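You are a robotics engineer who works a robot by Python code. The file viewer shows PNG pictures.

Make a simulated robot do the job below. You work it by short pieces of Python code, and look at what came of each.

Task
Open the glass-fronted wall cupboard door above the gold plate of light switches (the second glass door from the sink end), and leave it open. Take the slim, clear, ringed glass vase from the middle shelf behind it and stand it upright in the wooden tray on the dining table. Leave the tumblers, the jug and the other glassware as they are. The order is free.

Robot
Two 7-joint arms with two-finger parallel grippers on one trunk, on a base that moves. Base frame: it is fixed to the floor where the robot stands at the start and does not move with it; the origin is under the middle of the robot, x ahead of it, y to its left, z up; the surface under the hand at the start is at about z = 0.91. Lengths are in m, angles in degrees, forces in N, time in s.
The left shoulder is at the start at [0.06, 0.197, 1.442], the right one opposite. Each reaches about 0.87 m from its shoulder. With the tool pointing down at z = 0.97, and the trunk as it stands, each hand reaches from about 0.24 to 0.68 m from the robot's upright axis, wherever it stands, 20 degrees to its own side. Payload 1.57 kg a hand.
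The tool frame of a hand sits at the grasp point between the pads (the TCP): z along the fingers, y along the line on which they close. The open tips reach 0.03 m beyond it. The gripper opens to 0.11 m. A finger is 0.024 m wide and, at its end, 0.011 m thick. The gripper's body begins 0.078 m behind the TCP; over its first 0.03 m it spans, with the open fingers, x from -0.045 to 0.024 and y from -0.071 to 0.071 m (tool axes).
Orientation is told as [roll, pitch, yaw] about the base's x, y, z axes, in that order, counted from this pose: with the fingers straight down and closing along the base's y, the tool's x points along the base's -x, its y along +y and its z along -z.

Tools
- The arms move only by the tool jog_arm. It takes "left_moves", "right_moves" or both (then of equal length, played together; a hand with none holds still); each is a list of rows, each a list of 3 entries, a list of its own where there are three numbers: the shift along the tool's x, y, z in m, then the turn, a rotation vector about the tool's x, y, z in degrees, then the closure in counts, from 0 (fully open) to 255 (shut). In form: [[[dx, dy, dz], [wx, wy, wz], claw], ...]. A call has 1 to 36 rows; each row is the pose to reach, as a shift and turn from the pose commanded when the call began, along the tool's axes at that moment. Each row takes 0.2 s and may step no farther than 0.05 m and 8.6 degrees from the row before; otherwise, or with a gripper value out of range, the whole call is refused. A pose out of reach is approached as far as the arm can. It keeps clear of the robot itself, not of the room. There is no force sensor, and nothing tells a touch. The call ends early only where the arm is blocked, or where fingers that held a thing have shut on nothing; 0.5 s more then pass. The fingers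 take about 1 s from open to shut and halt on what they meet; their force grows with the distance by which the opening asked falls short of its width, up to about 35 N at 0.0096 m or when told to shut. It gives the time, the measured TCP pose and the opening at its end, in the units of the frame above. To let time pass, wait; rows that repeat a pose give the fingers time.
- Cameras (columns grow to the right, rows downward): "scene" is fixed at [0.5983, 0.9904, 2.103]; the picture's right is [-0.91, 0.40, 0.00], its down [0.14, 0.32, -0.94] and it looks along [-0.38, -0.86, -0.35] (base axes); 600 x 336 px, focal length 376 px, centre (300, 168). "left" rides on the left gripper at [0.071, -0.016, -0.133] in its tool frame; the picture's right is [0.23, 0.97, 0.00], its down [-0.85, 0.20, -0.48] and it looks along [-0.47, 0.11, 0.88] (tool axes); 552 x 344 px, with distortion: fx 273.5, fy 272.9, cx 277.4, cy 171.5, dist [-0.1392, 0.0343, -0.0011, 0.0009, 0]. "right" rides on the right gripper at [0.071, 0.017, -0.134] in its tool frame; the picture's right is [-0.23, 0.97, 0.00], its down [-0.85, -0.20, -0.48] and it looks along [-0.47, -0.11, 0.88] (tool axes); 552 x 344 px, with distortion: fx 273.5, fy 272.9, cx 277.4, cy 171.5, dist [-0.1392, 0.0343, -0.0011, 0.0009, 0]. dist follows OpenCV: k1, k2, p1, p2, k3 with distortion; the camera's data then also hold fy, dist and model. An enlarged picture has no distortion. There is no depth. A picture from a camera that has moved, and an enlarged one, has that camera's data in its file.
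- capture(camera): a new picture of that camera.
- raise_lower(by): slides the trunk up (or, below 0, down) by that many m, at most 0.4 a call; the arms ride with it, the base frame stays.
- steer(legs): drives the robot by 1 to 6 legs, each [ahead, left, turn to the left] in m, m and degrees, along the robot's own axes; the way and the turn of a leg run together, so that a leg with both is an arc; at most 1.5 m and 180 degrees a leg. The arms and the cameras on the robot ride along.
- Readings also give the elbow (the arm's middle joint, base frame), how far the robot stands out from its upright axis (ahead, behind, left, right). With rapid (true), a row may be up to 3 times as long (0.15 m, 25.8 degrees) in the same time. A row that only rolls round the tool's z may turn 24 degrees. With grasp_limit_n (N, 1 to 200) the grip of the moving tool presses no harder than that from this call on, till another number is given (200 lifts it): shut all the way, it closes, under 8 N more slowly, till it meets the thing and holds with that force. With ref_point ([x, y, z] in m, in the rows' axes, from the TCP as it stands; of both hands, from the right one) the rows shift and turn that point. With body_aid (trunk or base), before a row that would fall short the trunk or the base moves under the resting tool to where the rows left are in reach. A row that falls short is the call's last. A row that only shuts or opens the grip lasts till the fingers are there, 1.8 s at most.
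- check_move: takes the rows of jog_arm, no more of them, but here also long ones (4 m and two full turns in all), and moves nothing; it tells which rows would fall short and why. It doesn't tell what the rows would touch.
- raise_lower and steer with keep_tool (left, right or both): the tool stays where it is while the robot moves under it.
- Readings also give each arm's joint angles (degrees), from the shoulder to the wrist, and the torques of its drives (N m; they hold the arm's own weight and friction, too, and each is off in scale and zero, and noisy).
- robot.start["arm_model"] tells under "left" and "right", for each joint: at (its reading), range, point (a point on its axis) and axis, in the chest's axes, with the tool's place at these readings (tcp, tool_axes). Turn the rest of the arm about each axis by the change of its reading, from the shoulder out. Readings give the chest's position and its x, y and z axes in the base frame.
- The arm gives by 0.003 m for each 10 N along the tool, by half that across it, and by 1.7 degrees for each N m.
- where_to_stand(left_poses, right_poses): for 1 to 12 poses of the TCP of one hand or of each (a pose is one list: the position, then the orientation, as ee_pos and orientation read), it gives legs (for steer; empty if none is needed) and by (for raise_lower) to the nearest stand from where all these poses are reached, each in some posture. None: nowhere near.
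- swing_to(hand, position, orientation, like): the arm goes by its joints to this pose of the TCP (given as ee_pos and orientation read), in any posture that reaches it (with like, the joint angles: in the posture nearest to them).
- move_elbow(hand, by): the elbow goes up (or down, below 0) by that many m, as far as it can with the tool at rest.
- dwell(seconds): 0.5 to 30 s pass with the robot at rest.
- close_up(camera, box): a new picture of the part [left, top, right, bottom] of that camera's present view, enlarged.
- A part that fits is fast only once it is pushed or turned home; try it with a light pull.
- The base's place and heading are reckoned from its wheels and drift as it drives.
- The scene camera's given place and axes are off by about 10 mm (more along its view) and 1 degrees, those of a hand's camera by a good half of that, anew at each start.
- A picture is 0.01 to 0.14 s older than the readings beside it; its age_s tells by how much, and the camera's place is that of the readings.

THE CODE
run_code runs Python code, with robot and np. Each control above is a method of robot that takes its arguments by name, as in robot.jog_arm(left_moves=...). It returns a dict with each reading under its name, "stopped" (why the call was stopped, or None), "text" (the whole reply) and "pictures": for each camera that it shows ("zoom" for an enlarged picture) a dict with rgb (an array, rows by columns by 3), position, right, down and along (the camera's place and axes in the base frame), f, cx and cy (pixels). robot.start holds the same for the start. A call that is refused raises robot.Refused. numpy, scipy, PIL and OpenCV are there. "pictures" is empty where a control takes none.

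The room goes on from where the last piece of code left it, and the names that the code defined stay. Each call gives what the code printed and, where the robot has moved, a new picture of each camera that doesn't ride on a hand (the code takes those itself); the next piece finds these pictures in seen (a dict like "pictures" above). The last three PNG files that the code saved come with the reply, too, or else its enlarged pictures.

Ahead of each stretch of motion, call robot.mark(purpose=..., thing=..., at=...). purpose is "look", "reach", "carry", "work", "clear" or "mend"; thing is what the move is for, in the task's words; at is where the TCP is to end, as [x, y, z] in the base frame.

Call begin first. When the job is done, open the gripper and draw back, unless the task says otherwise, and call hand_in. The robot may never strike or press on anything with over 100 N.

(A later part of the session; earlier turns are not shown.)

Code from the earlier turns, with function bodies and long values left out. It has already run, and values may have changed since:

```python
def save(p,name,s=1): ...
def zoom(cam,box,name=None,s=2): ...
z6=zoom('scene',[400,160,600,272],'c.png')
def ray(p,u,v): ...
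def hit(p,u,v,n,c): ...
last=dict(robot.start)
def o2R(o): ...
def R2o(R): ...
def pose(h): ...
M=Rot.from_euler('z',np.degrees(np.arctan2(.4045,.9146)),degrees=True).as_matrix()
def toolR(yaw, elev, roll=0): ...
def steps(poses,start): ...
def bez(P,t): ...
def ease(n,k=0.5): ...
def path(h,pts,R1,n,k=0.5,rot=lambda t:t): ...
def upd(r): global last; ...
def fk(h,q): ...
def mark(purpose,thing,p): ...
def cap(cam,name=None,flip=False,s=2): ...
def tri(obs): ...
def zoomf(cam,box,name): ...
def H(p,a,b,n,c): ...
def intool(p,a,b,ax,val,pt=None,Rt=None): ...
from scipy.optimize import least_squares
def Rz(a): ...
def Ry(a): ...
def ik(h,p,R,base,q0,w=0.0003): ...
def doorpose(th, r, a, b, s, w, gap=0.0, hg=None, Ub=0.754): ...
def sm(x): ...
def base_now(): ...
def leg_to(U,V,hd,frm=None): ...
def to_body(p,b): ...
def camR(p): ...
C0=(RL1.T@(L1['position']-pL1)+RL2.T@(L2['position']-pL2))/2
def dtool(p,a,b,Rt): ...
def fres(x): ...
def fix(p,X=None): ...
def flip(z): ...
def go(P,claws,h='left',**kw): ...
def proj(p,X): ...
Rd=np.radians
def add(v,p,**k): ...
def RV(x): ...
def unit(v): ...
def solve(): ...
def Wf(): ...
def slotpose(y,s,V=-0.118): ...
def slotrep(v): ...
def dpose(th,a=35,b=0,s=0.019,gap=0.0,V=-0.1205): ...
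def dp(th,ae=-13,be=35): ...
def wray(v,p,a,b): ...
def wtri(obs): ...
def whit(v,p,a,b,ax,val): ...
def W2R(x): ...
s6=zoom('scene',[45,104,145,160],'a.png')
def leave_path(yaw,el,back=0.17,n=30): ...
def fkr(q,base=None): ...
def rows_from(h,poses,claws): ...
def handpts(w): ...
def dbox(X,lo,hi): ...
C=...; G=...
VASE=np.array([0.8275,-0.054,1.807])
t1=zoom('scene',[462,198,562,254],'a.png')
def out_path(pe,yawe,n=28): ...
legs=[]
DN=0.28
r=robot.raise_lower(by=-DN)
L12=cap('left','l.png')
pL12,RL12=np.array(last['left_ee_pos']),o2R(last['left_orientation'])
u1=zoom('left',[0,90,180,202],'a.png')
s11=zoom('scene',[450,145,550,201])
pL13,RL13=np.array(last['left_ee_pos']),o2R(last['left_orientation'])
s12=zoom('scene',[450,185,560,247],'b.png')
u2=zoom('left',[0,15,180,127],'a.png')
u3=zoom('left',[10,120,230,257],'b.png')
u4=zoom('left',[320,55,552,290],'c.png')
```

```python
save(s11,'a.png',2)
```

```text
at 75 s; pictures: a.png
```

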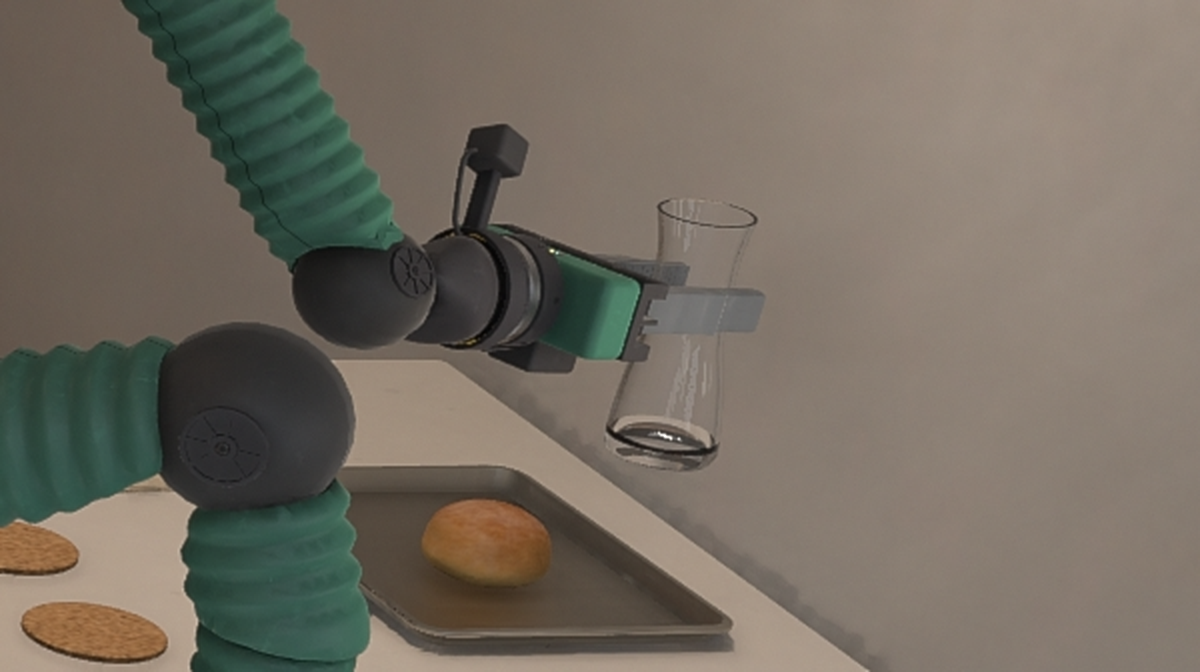

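```python
o_,Q_=Wf(); SC0=o_+Q_@C['s'][0]; SQ0=Q_@C['s'][1]
V2={'12':(pL12,RL12),'13':(pL13,RL13)}
O2=[]
def add2(v,p,**k):
    for nm,(a,b) in k.items(): O2.append((v,ray(p,a/2,b/2)[1],nm,max(0.9/p['f'],0.0004 if v=='s' else 0.0012)))
add2('12',u1,tc1=(316,92),sp1=(724,608),sp2=(268,154),TE=(1104,437)); add2('13',u2,tc1=(195,122),sp1=(640,568),sp2=(130,160),TE=(1104,473)); add2('s',s11,tc1=(445,360),rim12=(707,213))
add2('13',u4,tc2=(658,363),nb=(742,601)); add2('s',z6,tc2=(1114,526))
add2('13',u3,fb=(1000,91),ff=(78,492),flb=(995,177),FL=(240,565)); add2('s',t1,fb=(638,161),ff=(142,127),nb=(944,519),nf=(361,472),nf0=(348,536),nb0=(929,584),flb=(619,213),FL=(200,186))
add2('s',s12,rim13=(566,138)); add2('12',L12,w1=(715,275),w2=(922,356)); add2('13',u4,w1=(584,15),w2=(958,128))
def solve2():
    PR=dict(cam=(G['cam'],[.0007,.0007,.0015,.002,.0025,.002]),sc=([0]*6,[.06,.06,.008,Rd(.3),Rd(.3),Rd(2)]),rim=([.051,-.002,-.0035],[.001,.001,.002]),
      z=([.74,.79,.75],None),tray=([-1.37,-1.39,-0.14,.155,.233],None),flb=([-1.55,-1.57],None),tc1=([-1.8,-2.5],None),tc2=([-1.8,-1.1],None),sp1=([-1.5,-1.8],None),sp2=([-1.6,-2.3],None),w1=([-2,-1.3,1],None),w2=([-2,-1,1],None))
    for v in V2: PR['v'+v]=([0]*6,[.0008]*3+[Rd(.1)]*3)
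    idx={};n=0
    for k,(m,_) in PR.items(): idx[k]=slice(n,n+len(m)); n+=len(m)
    x0=np.concatenate([np.array(m,float) for m,_ in PR.values()]); out={}
    def res(x):
        g={k:x[i] for k,i in idx.items()}; Cc={'s':(SC0+g['sc'][:3],RV(g['sc'][3:])@SQ0)}; zt,zr,zf=g['z']; PT={}
        for v,(p,R) in V2.items():
            e=g['v'+v]; Rt=RV(e[3:])@M@R; pt=M@p+e[:3]; Cc[v]=(pt+Rt@(C0+g['cam'][:3]),Rt@RV(g['cam'][3:])@R.T); PT['rim'+v]=pt+Rt@g['rim']
        for k in('tc1','tc2','sp1','sp2'): PT[k]=np.r_[g[k],zt]
        tr=g['tray']; Rr=RV([0,0,tr[2]])
        for k,(a,b) in dict(fb=(-1,-1),ff=(1,-1),nb=(-1,1),nf=(1,1)).items():
            PT[k]=np.r_[tr[:2],zr]+Rr@[a*tr[3],b*tr[4],0]; PT[k+'0']=np.r_[PT[k][:2],zt]
        PT['flb']=np.r_[g['flb'],zf]; PT['w1']=g['w1'];PT['w2']=g['w2']
        LN=dict(FL=(PT['flb'],Rr[:,0]),TE=(PT['tc1'],PT['tc2']-PT['tc1'])); r=[]
        for v,d,nm,s in O2:
            c,Q=Cc[v]
            if nm in PT: r+=list((unit(PT[nm]-c)-Q@d)/s)
            else: r.append(unit(np.cross(LN[nm][0]-c,LN[nm][1]))@(Q@d)/s)
        for k,(m,s) in PR.items():
            if s is not None: r+=list((g[k]-np.array(m))/np.array(s))
        out.update(g=g,C=Cc,PT=PT); return np.array(r)
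    s=least_squares(res,x0,x_scale=0.01); s=least_squares(res,s.x,x_scale=0.01,loss='soft_l1',f_scale=2); res(s.x); sd=np.sqrt(np.diag(np.linalg.inv(s.jac.T@s.jac)))
    for k in ['cam','sc','z','tray','rim']+['v'+v for v in V2]: print(k,s.x[idx[k]],'+-',sd[idx[k]])
    print('rms',np.sqrt(np.mean(s.fun**2)),np.abs(s.fun).max()); return out
B2=solve2()
```

```text
cam [ 0.0125 -0.0052 -0.012  -0.0002  0.0087  0.0026] +- [0.0007 0.0007 0.0016 0.002  0.0018 0.0018]
sc [-0.0334 -0.0225  0.0005  0.0046  0.0013  0.0179] +- [0.0114 0.0151 0.0061 0.0019 0.0024 0.003 ]
z [0.7541 0.7961 0.7612] +- [0.0027 0.0024 0.0031]
tray [-1.3409 -1.384  -0.1318  0.1536  0.2283] +- [0.002  0.0017 0.0033 0.001  0.0016]
rim [ 0.051  -0.0013 -0.0012] +- [0.0009 0.001  0.0021]
v12 [-0.0003  0.0001 -0.0002 -0.     -0.0001  0.0001] +- [0.0007 0.0008 0.0008 0.0015 0.0016 0.0014]
v13 [ 0.0003 -0.0001  0.0002 -0.0007 -0.0002 -0.0002] +- [0.0007 0.0008 0.0008 0.0013 0.0016 0.0014]
rms 0.3500640349365635 1.171012330603849
at 75 s; pictures: none, as the robot has not moved
```

```python
p0,R0_=pose('left'); yaw=np.degrees(np.arctan2(R0_[1,2],R0_[0,2])); Rp=toolR(yaw,-8.1,180)
pt=np.array([-1.334,-1.383,0.869])
P=path('left',[[pt[0],pt[1],0.95],[pt[0],pt[1],0.90],pt],Rp,11,k=0.7)
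ck=robot.check_move(left_moves=rows_from('left',P+[(pt-[0,0,.02],Rp)],[255]*12))['text']; print(ck,steps(P,pose('left')))
if ck.startswith('every row'):
    mark('carry','slim clear ringed glass vase',[pt[0],pt[1],0.857])
    r=go(P,255)
    L14=cap('left'); pL14,RL14=np.array(last['left_ee_pos']),o2R(last['left_orientation'])
    u5=zoom('left',[0,70,220,207],'a.png'); u6=zoom('left',[320,110,552,255],'b.png'); s13=zoom('scene',[455,195,555,251],'c.png')
```

```text
every row is in reach (np.float64(0.014057309992343413), np.float64(0.005228768868309088))
stopped: None clock 77.9
left p [-1.3327 -1.3825  0.8675] z [-0.9208 -0.3638 -0.1409] x [-0.131  -0.0518  0.99  ] w 0.0414 
  q [6.4, 39.3, 5.2, 112.8, 47.9, -64.1, 157.1] 
  tq [-0.89, -15.23, -0.71, -5.29, -0.8, -1.71, 0.09] elbow [-0.9471 -1.37    1.1581]
right p [-0.8398 -0.8935  0.498 ] z [ 0.0009 -0.0023 -1.    ] x [ 0.9236 -0.3834  0.0017] w 0.1098 
  q [11.8, 62.4, 0.1, 120.4, -0.4, -2.8, -11.4] 
  tq [0.03, -12.94, 0.14, -0.96, 0.09, -0.06, -0.04] elbow [-0.8193 -0.9029  1.0515]
base [-0.6007 -1.275   0.    ] 157.36 chest [-1.067, -0.9216, 0.9403] out [0.68, 0.313, 0.425, 0.331]
at 78 s; pictures: scene, a.png, b.png, c.png
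```

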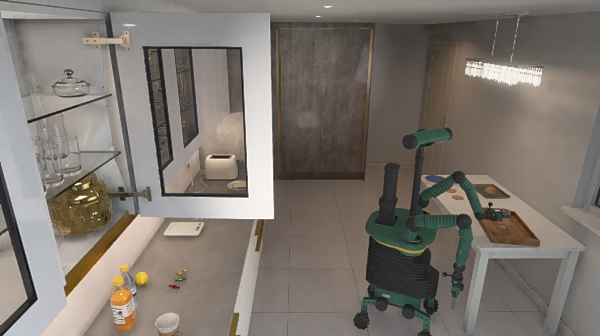

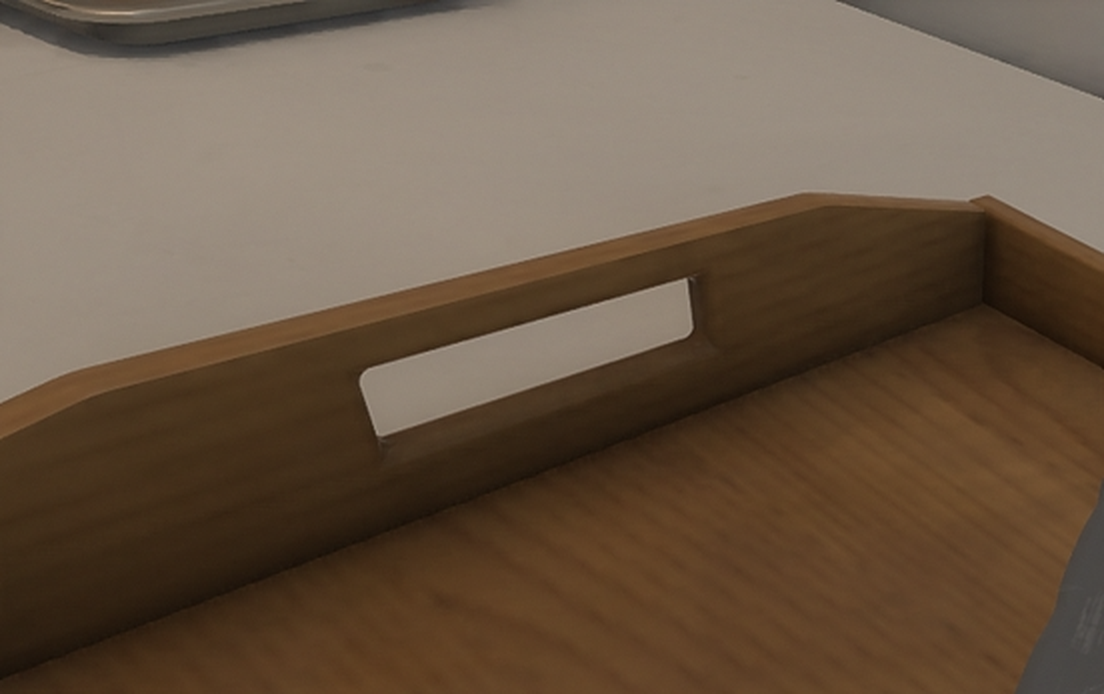

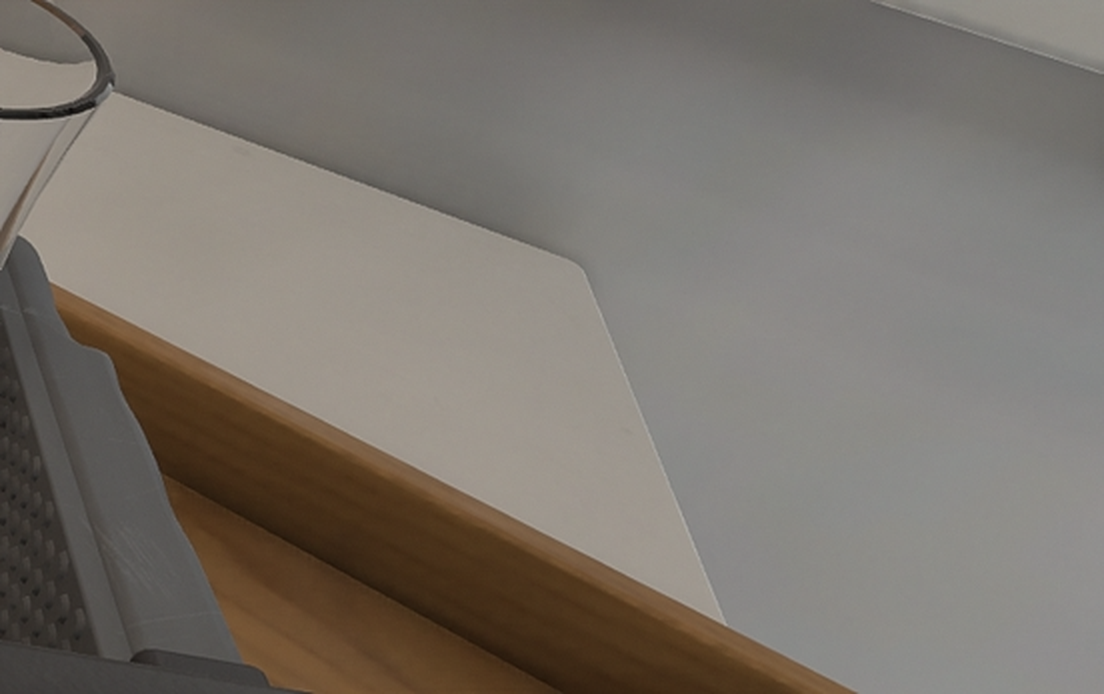

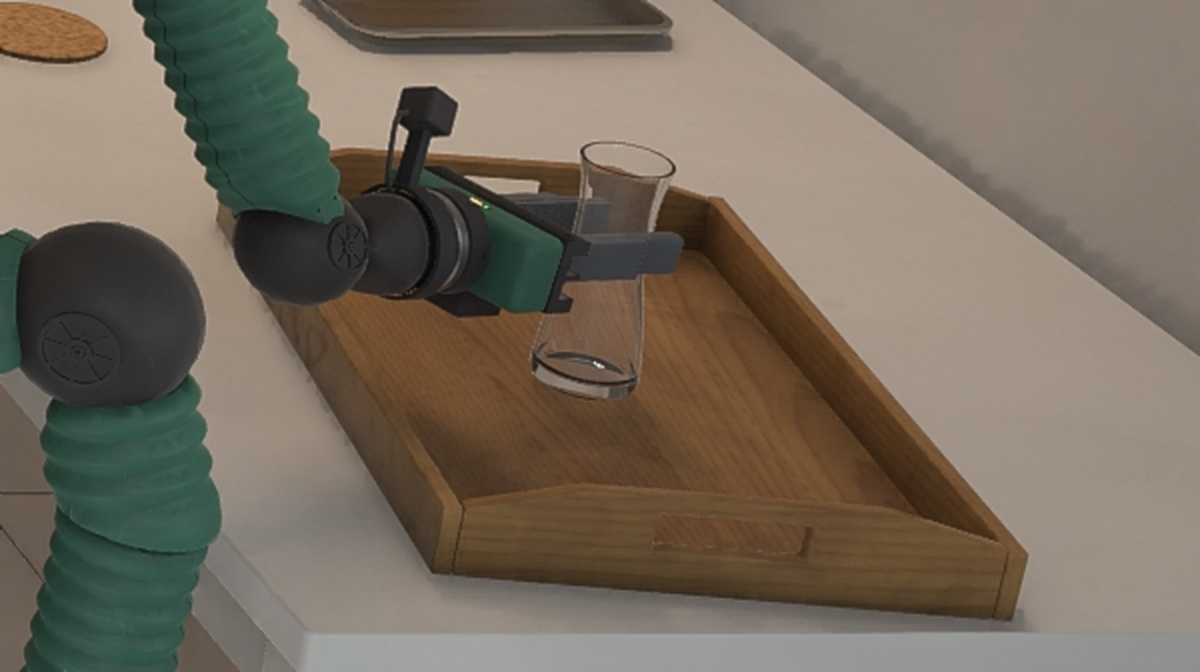

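```python
V2['14']=(pL14,RL14)
add2('14',u5,fb=(989,195),flb=(983,304),FL=(0,680),sp1=(378,66),TE=(1104,98)); add2('14',u6,tc2=(581,263),TE=(120,92)); add2('s',s13,rim14=(628,161))
B2=solve2()
c,Q=B2['C']['s']; rim=B2['PT']['rim14']
def zat(p,a,b,rad):
    d=Q@ray(p,a/2,b/2)[1]; return (c+d*(np.linalg.norm((rim-c)[:2])-rad)/np.linalg.norm(d[:2]))[2]
print('rim',rim,'foot (front edge)',zat(s13,586,399,0.026),'floor',B2['g']['z'][2])
def zat0(p,a,b,rad):
    d=SQ0@ray(p,a/2,b/2)[1]; return (SC0+d*(np.linalg.norm((VASE-SC0)[:2])-rad)/np.linalg.norm(d[:2]))[2]
print('on shelf: rim',zat0(s6,516,102,0),'foot',zat0(s6,600,663,0.026))
```

```text
cam [ 0.0126 -0.0053 -0.0121 -0.      0.009   0.0028] +- [0.0007 0.0007 0.0016 0.002  0.0017 0.0017]
sc [-0.0316 -0.0208  0.0005  0.0042  0.0009  0.0175] +- [0.0102 0.0125 0.0057 0.0018 0.0023 0.0029]
z [0.7533 0.7956 0.7606] +- [0.002  0.0018 0.0025]
tray [-1.3408 -1.3842 -0.1324  0.1538  0.2284] +- [0.0018 0.0015 0.0032 0.0008 0.0013]
rim [ 0.0508 -0.0011 -0.001 ] +- [0.0009 0.0011 0.0021]
v12 [-0.0003  0.0001 -0.0001  0.0002  0.     -0.0002] +- [0.0007 0.0008 0.0008 0.0015 0.0015 0.0014]
v13 [ 0.0004 -0.0001 -0.0001 -0.0004 -0.0006 -0.0006] +- [0.0007 0.0007 0.0006 0.0012 0.0015 0.0013]
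v14 [-0.0001 -0.      0.0002 -0.0007  0.0002  0.0008] +- [0.0007 0.0007 0.0007 0.0014 0.0015 0.0015]
rms 0.35776082421591926 1.2451257965883458
rim [-1.3381 -1.3857  0.9181] foot (front edge) 0.7689630421873244 floor 0.7605951446058479
on shelf: rim 1.8604219361393834 foot 1.710250383870262
at 78 s; pictures: none, as the robot has not moved
```

```python
p0,R0_=pose('left')
mark('carry','slim clear ringed glass vase',p0-[0,0,0.009])
r=go([(p0-[0,0,d],R0_) for d in (0.0025,0.005,0.007,0.0082,0.009)],255)
s14=zoom('scene',[455,195,555,251],'c.png'); L15=cap('left','l.png')
```

```text
stopped: None clock 79.1
left p [-1.333  -1.3824  0.86  ] z [-0.9195 -0.367  -0.1409] x [-0.1311 -0.0515  0.99  ] w 0.0414 
  q [6.4, 40.5, 5.2, 112.6, 47.5, -64.8, 157.9] 
  tq [-1.05, -15.14, -0.59, -5.2, -0.79, -1.73, 0.15] elbow [-0.947  -1.3674  1.1532]
right p [-0.8398 -0.8935  0.4979] z [ 0.0009 -0.0023 -1.    ] x [ 0.9236 -0.3834  0.0017] w 0.1098 
  q [11.8, 62.4, 0.1, 120.4, -0.4, -2.8, -11.4] 
  tq [0.0, -12.87, -0.17, -0.96, 0.09, 0.01, -0.02] elbow [-0.8193 -0.9029  1.0515]
base [-0.6007 -1.275   0.    ] 157.36 chest [-1.067, -0.9216, 0.9403] out [0.68, 0.313, 0.425, 0.331]
at 79 s; pictures: scene, c.png, l.png
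```

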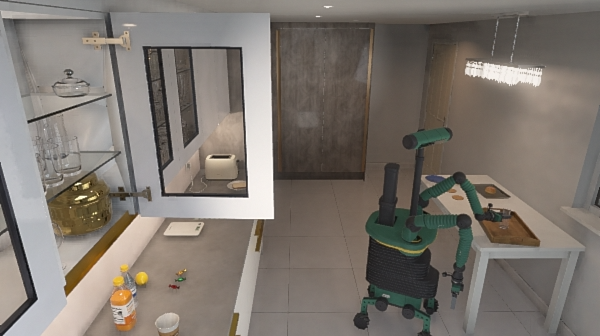

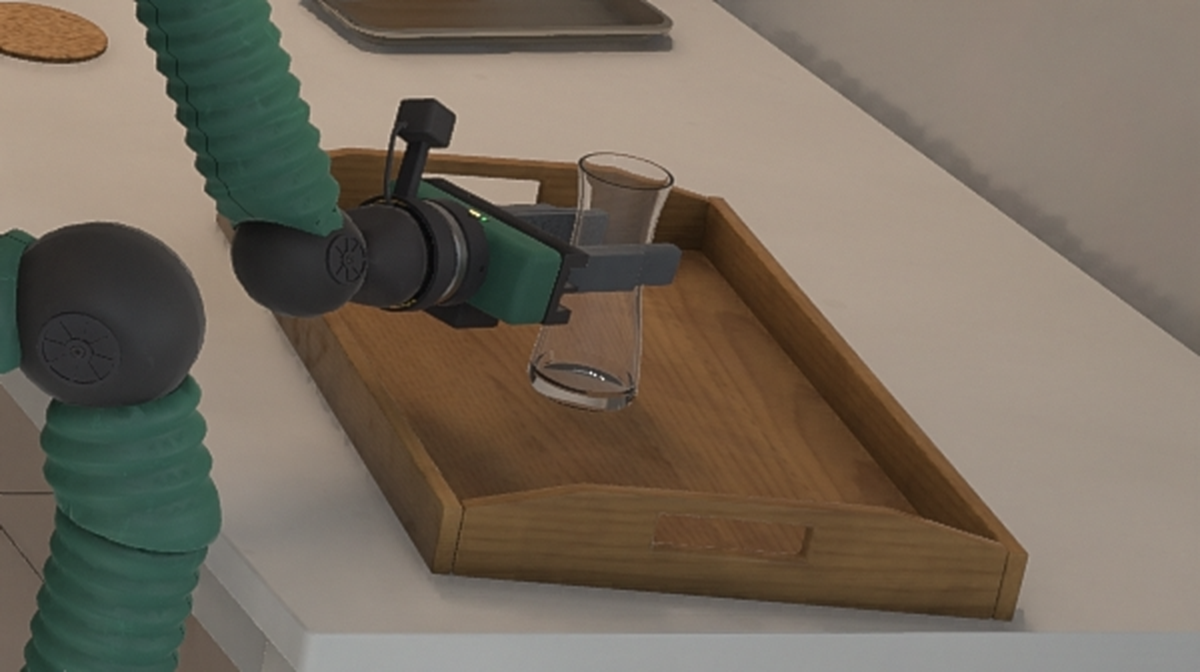

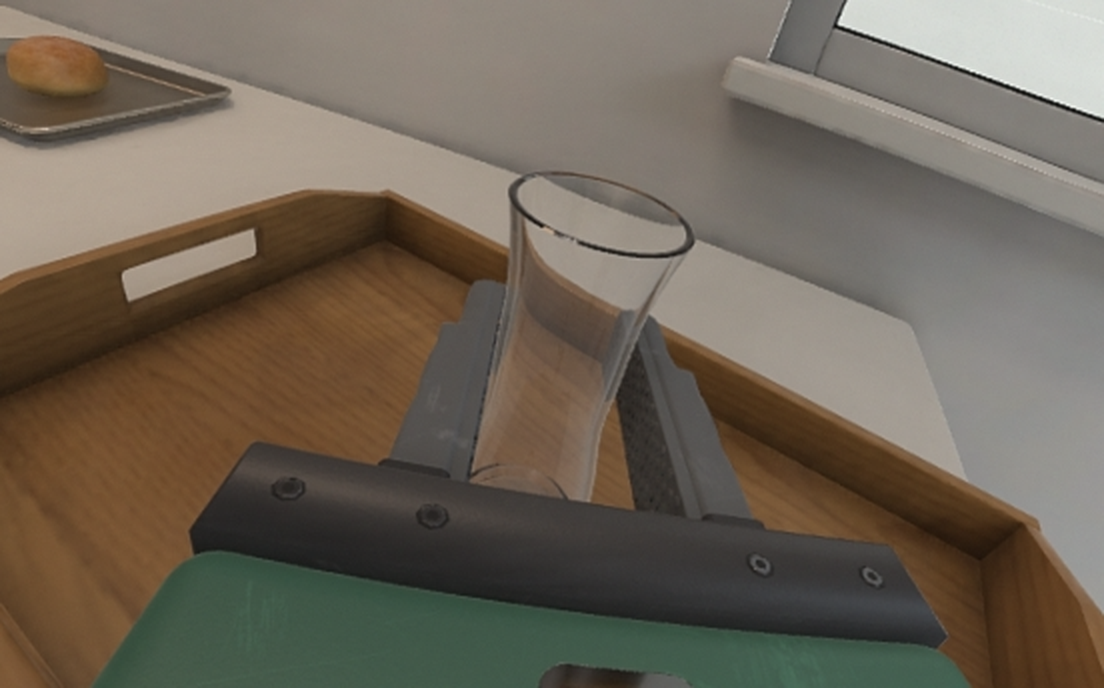

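```python
p0,R0_=pose('left')
mark('carry','slim clear ringed glass vase',p0-[0,0,0.0025])
r=go([(p0-[0,0,d],R0_) for d in (0.0013,0.0025)],255)
s15=zoom('scene',[455,195,555,251],'c.png')
```

```text
stopped: None clock 79.6
left p [-1.3329 -1.3826  0.86  ] z [-0.9208 -0.3637 -0.1409] x [-0.1305 -0.0531  0.99  ] w 0.0414 
  q [6.5, 40.6, 5.2, 112.5, 47.4, -64.8, 158.0] 
  tq [-0.45, -12.51, -0.34, -3.96, -0.37, -0.96, 0.11] elbow [-0.947  -1.3674  1.1532]
right p [-0.8396 -0.8934  0.498 ] z [ 0.0009 -0.0023 -1.    ] x [ 0.9236 -0.3834  0.0017] w 0.1098 
  q [11.8, 62.4, 0.1, 120.4, -0.4, -2.8, -11.4] 
  tq [0.07, -12.2, -0.43, -1.04, 0.1, -0.03, 0.0] elbow [-0.8193 -0.9029  1.0515]
base [-0.6007 -1.275   0.    ] 157.36 chest [-1.0665, -0.9217, 0.9404] out [0.68, 0.313, 0.425, 0.332]
at 80 s; pictures: scene, c.png
```

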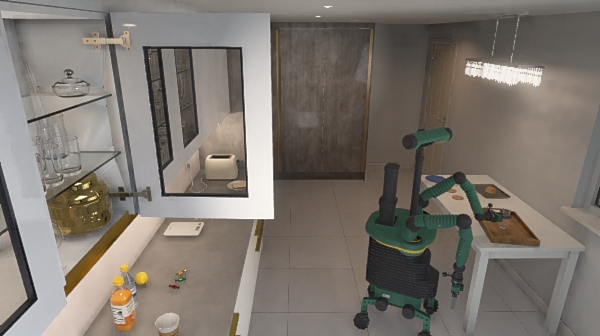

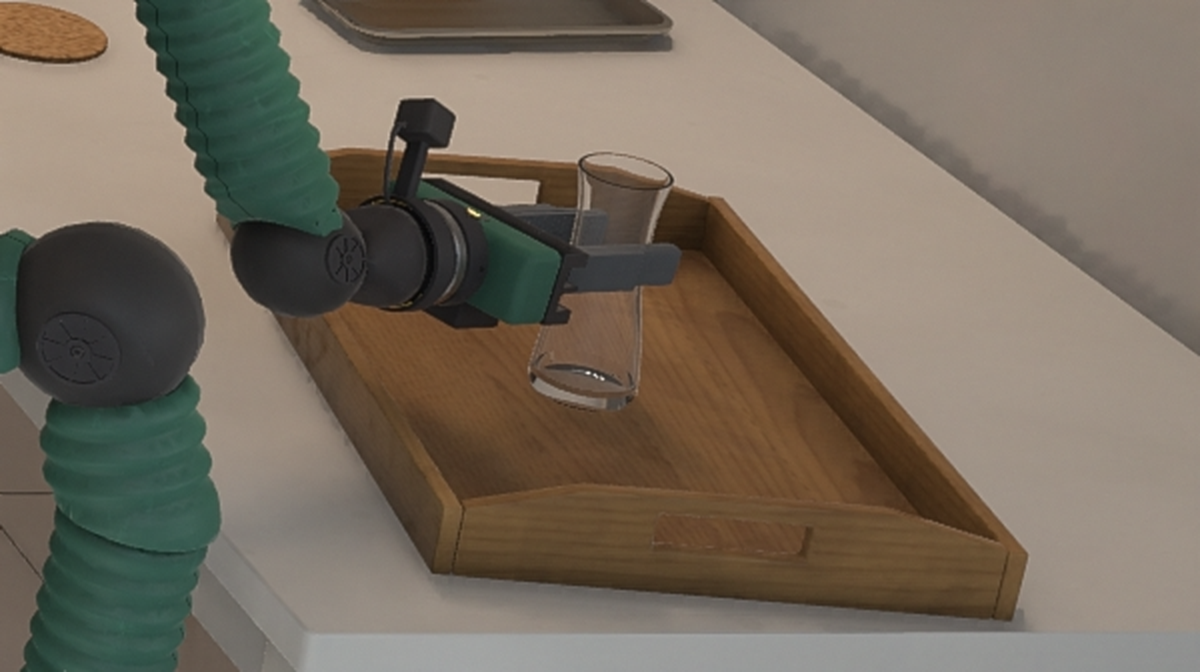

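```python
p0,R0_=pose('left'); zt=R0_[:,2]
pe=p0-zt*0.14+[0,0,0.09]
P=[(p0,R0_)]+path('left',[p0-zt*0.09+[0,0,0.005],pe],R0_,11,k=0.7)
ck=robot.check_move(left_moves=rows_from('left',P,[0]*len(P)))['text']; print(ck,steps(P,pose('left')))
if ck.startswith('every row'):
    mark('clear','slim clear ringed glass vase',pe)
    r=go(P,0)
    s16=zoom('scene',[455,195,555,251],'c.png'); L16=cap('left','l.png'); s17=zoom('scene',[0,90,180,191],'a.png')
```

```text
every row is in reach (np.float64(0.021659357254004915), np.float64(2.861643033487326e-15))
stopped: None clock 83.8
left p [-1.2043 -1.3328  0.9665] z [-0.9201 -0.3654 -0.1409] x [-0.1311 -0.0515  0.99  ] w 0.1097 
  q [-2.1, 13.7, 13.7, 131.6, 67.7, -68.7, 146.2] 
  tq [-1.11, -9.52, 0.12, -4.86, -0.84, -1.1, 0.13] elbow [-0.8253 -1.3818  1.234 ]
right p [-0.8396 -0.8933  0.4979] z [ 0.0009 -0.0023 -1.    ] x [ 0.9236 -0.3834  0.0017] w 0.1098 
  q [11.8, 62.5, 0.1, 120.3, -0.4, -2.7, -11.4] 
  tq [0.03, -12.9, -0.15, -0.77, 0.09, -0.03, -0.02] elbow [-0.8226 -0.9035  1.0529]
base [-0.6007 -1.275   0.    ] 157.36 chest [-1.0662, -0.9217, 0.9403] out [0.605, 0.314, 0.354, 0.332]
at 84 s; pictures: scene, c.png, l.png, a.png
```

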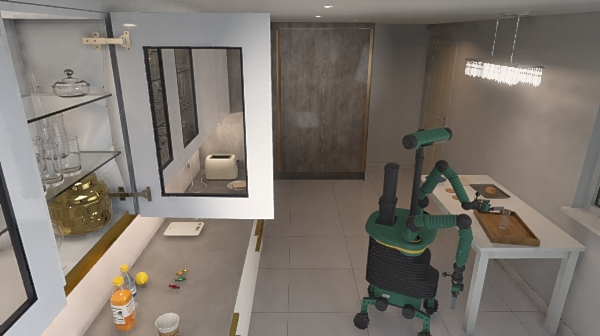

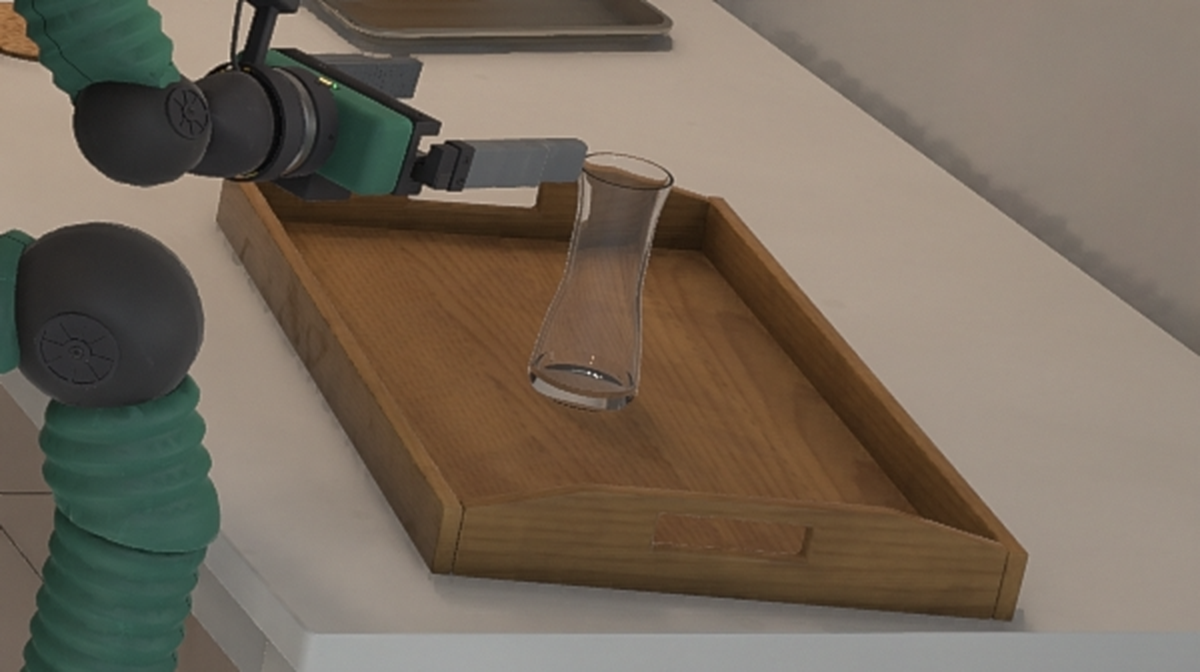

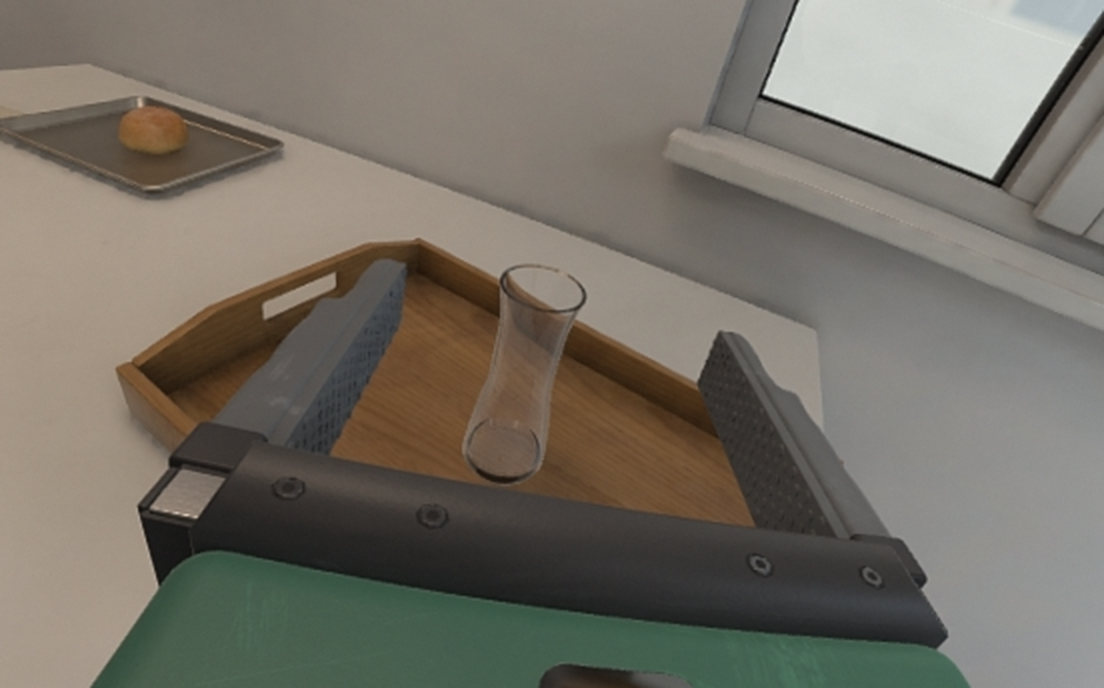

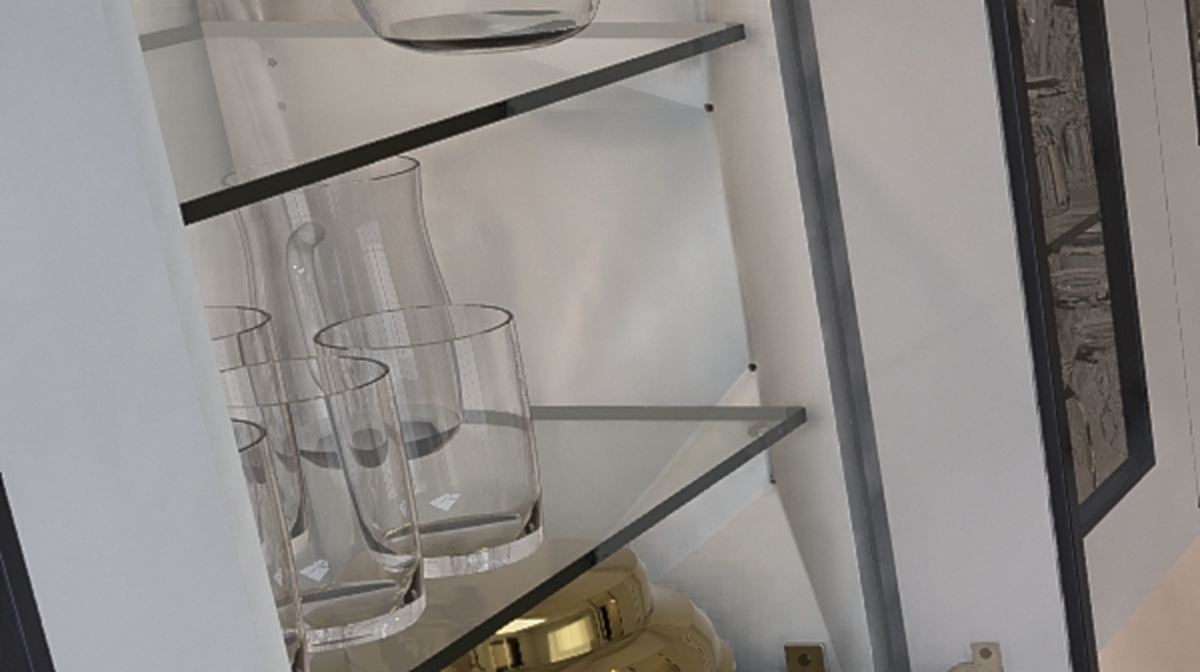

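Request:
hand_in()

```text
Handed in.
```

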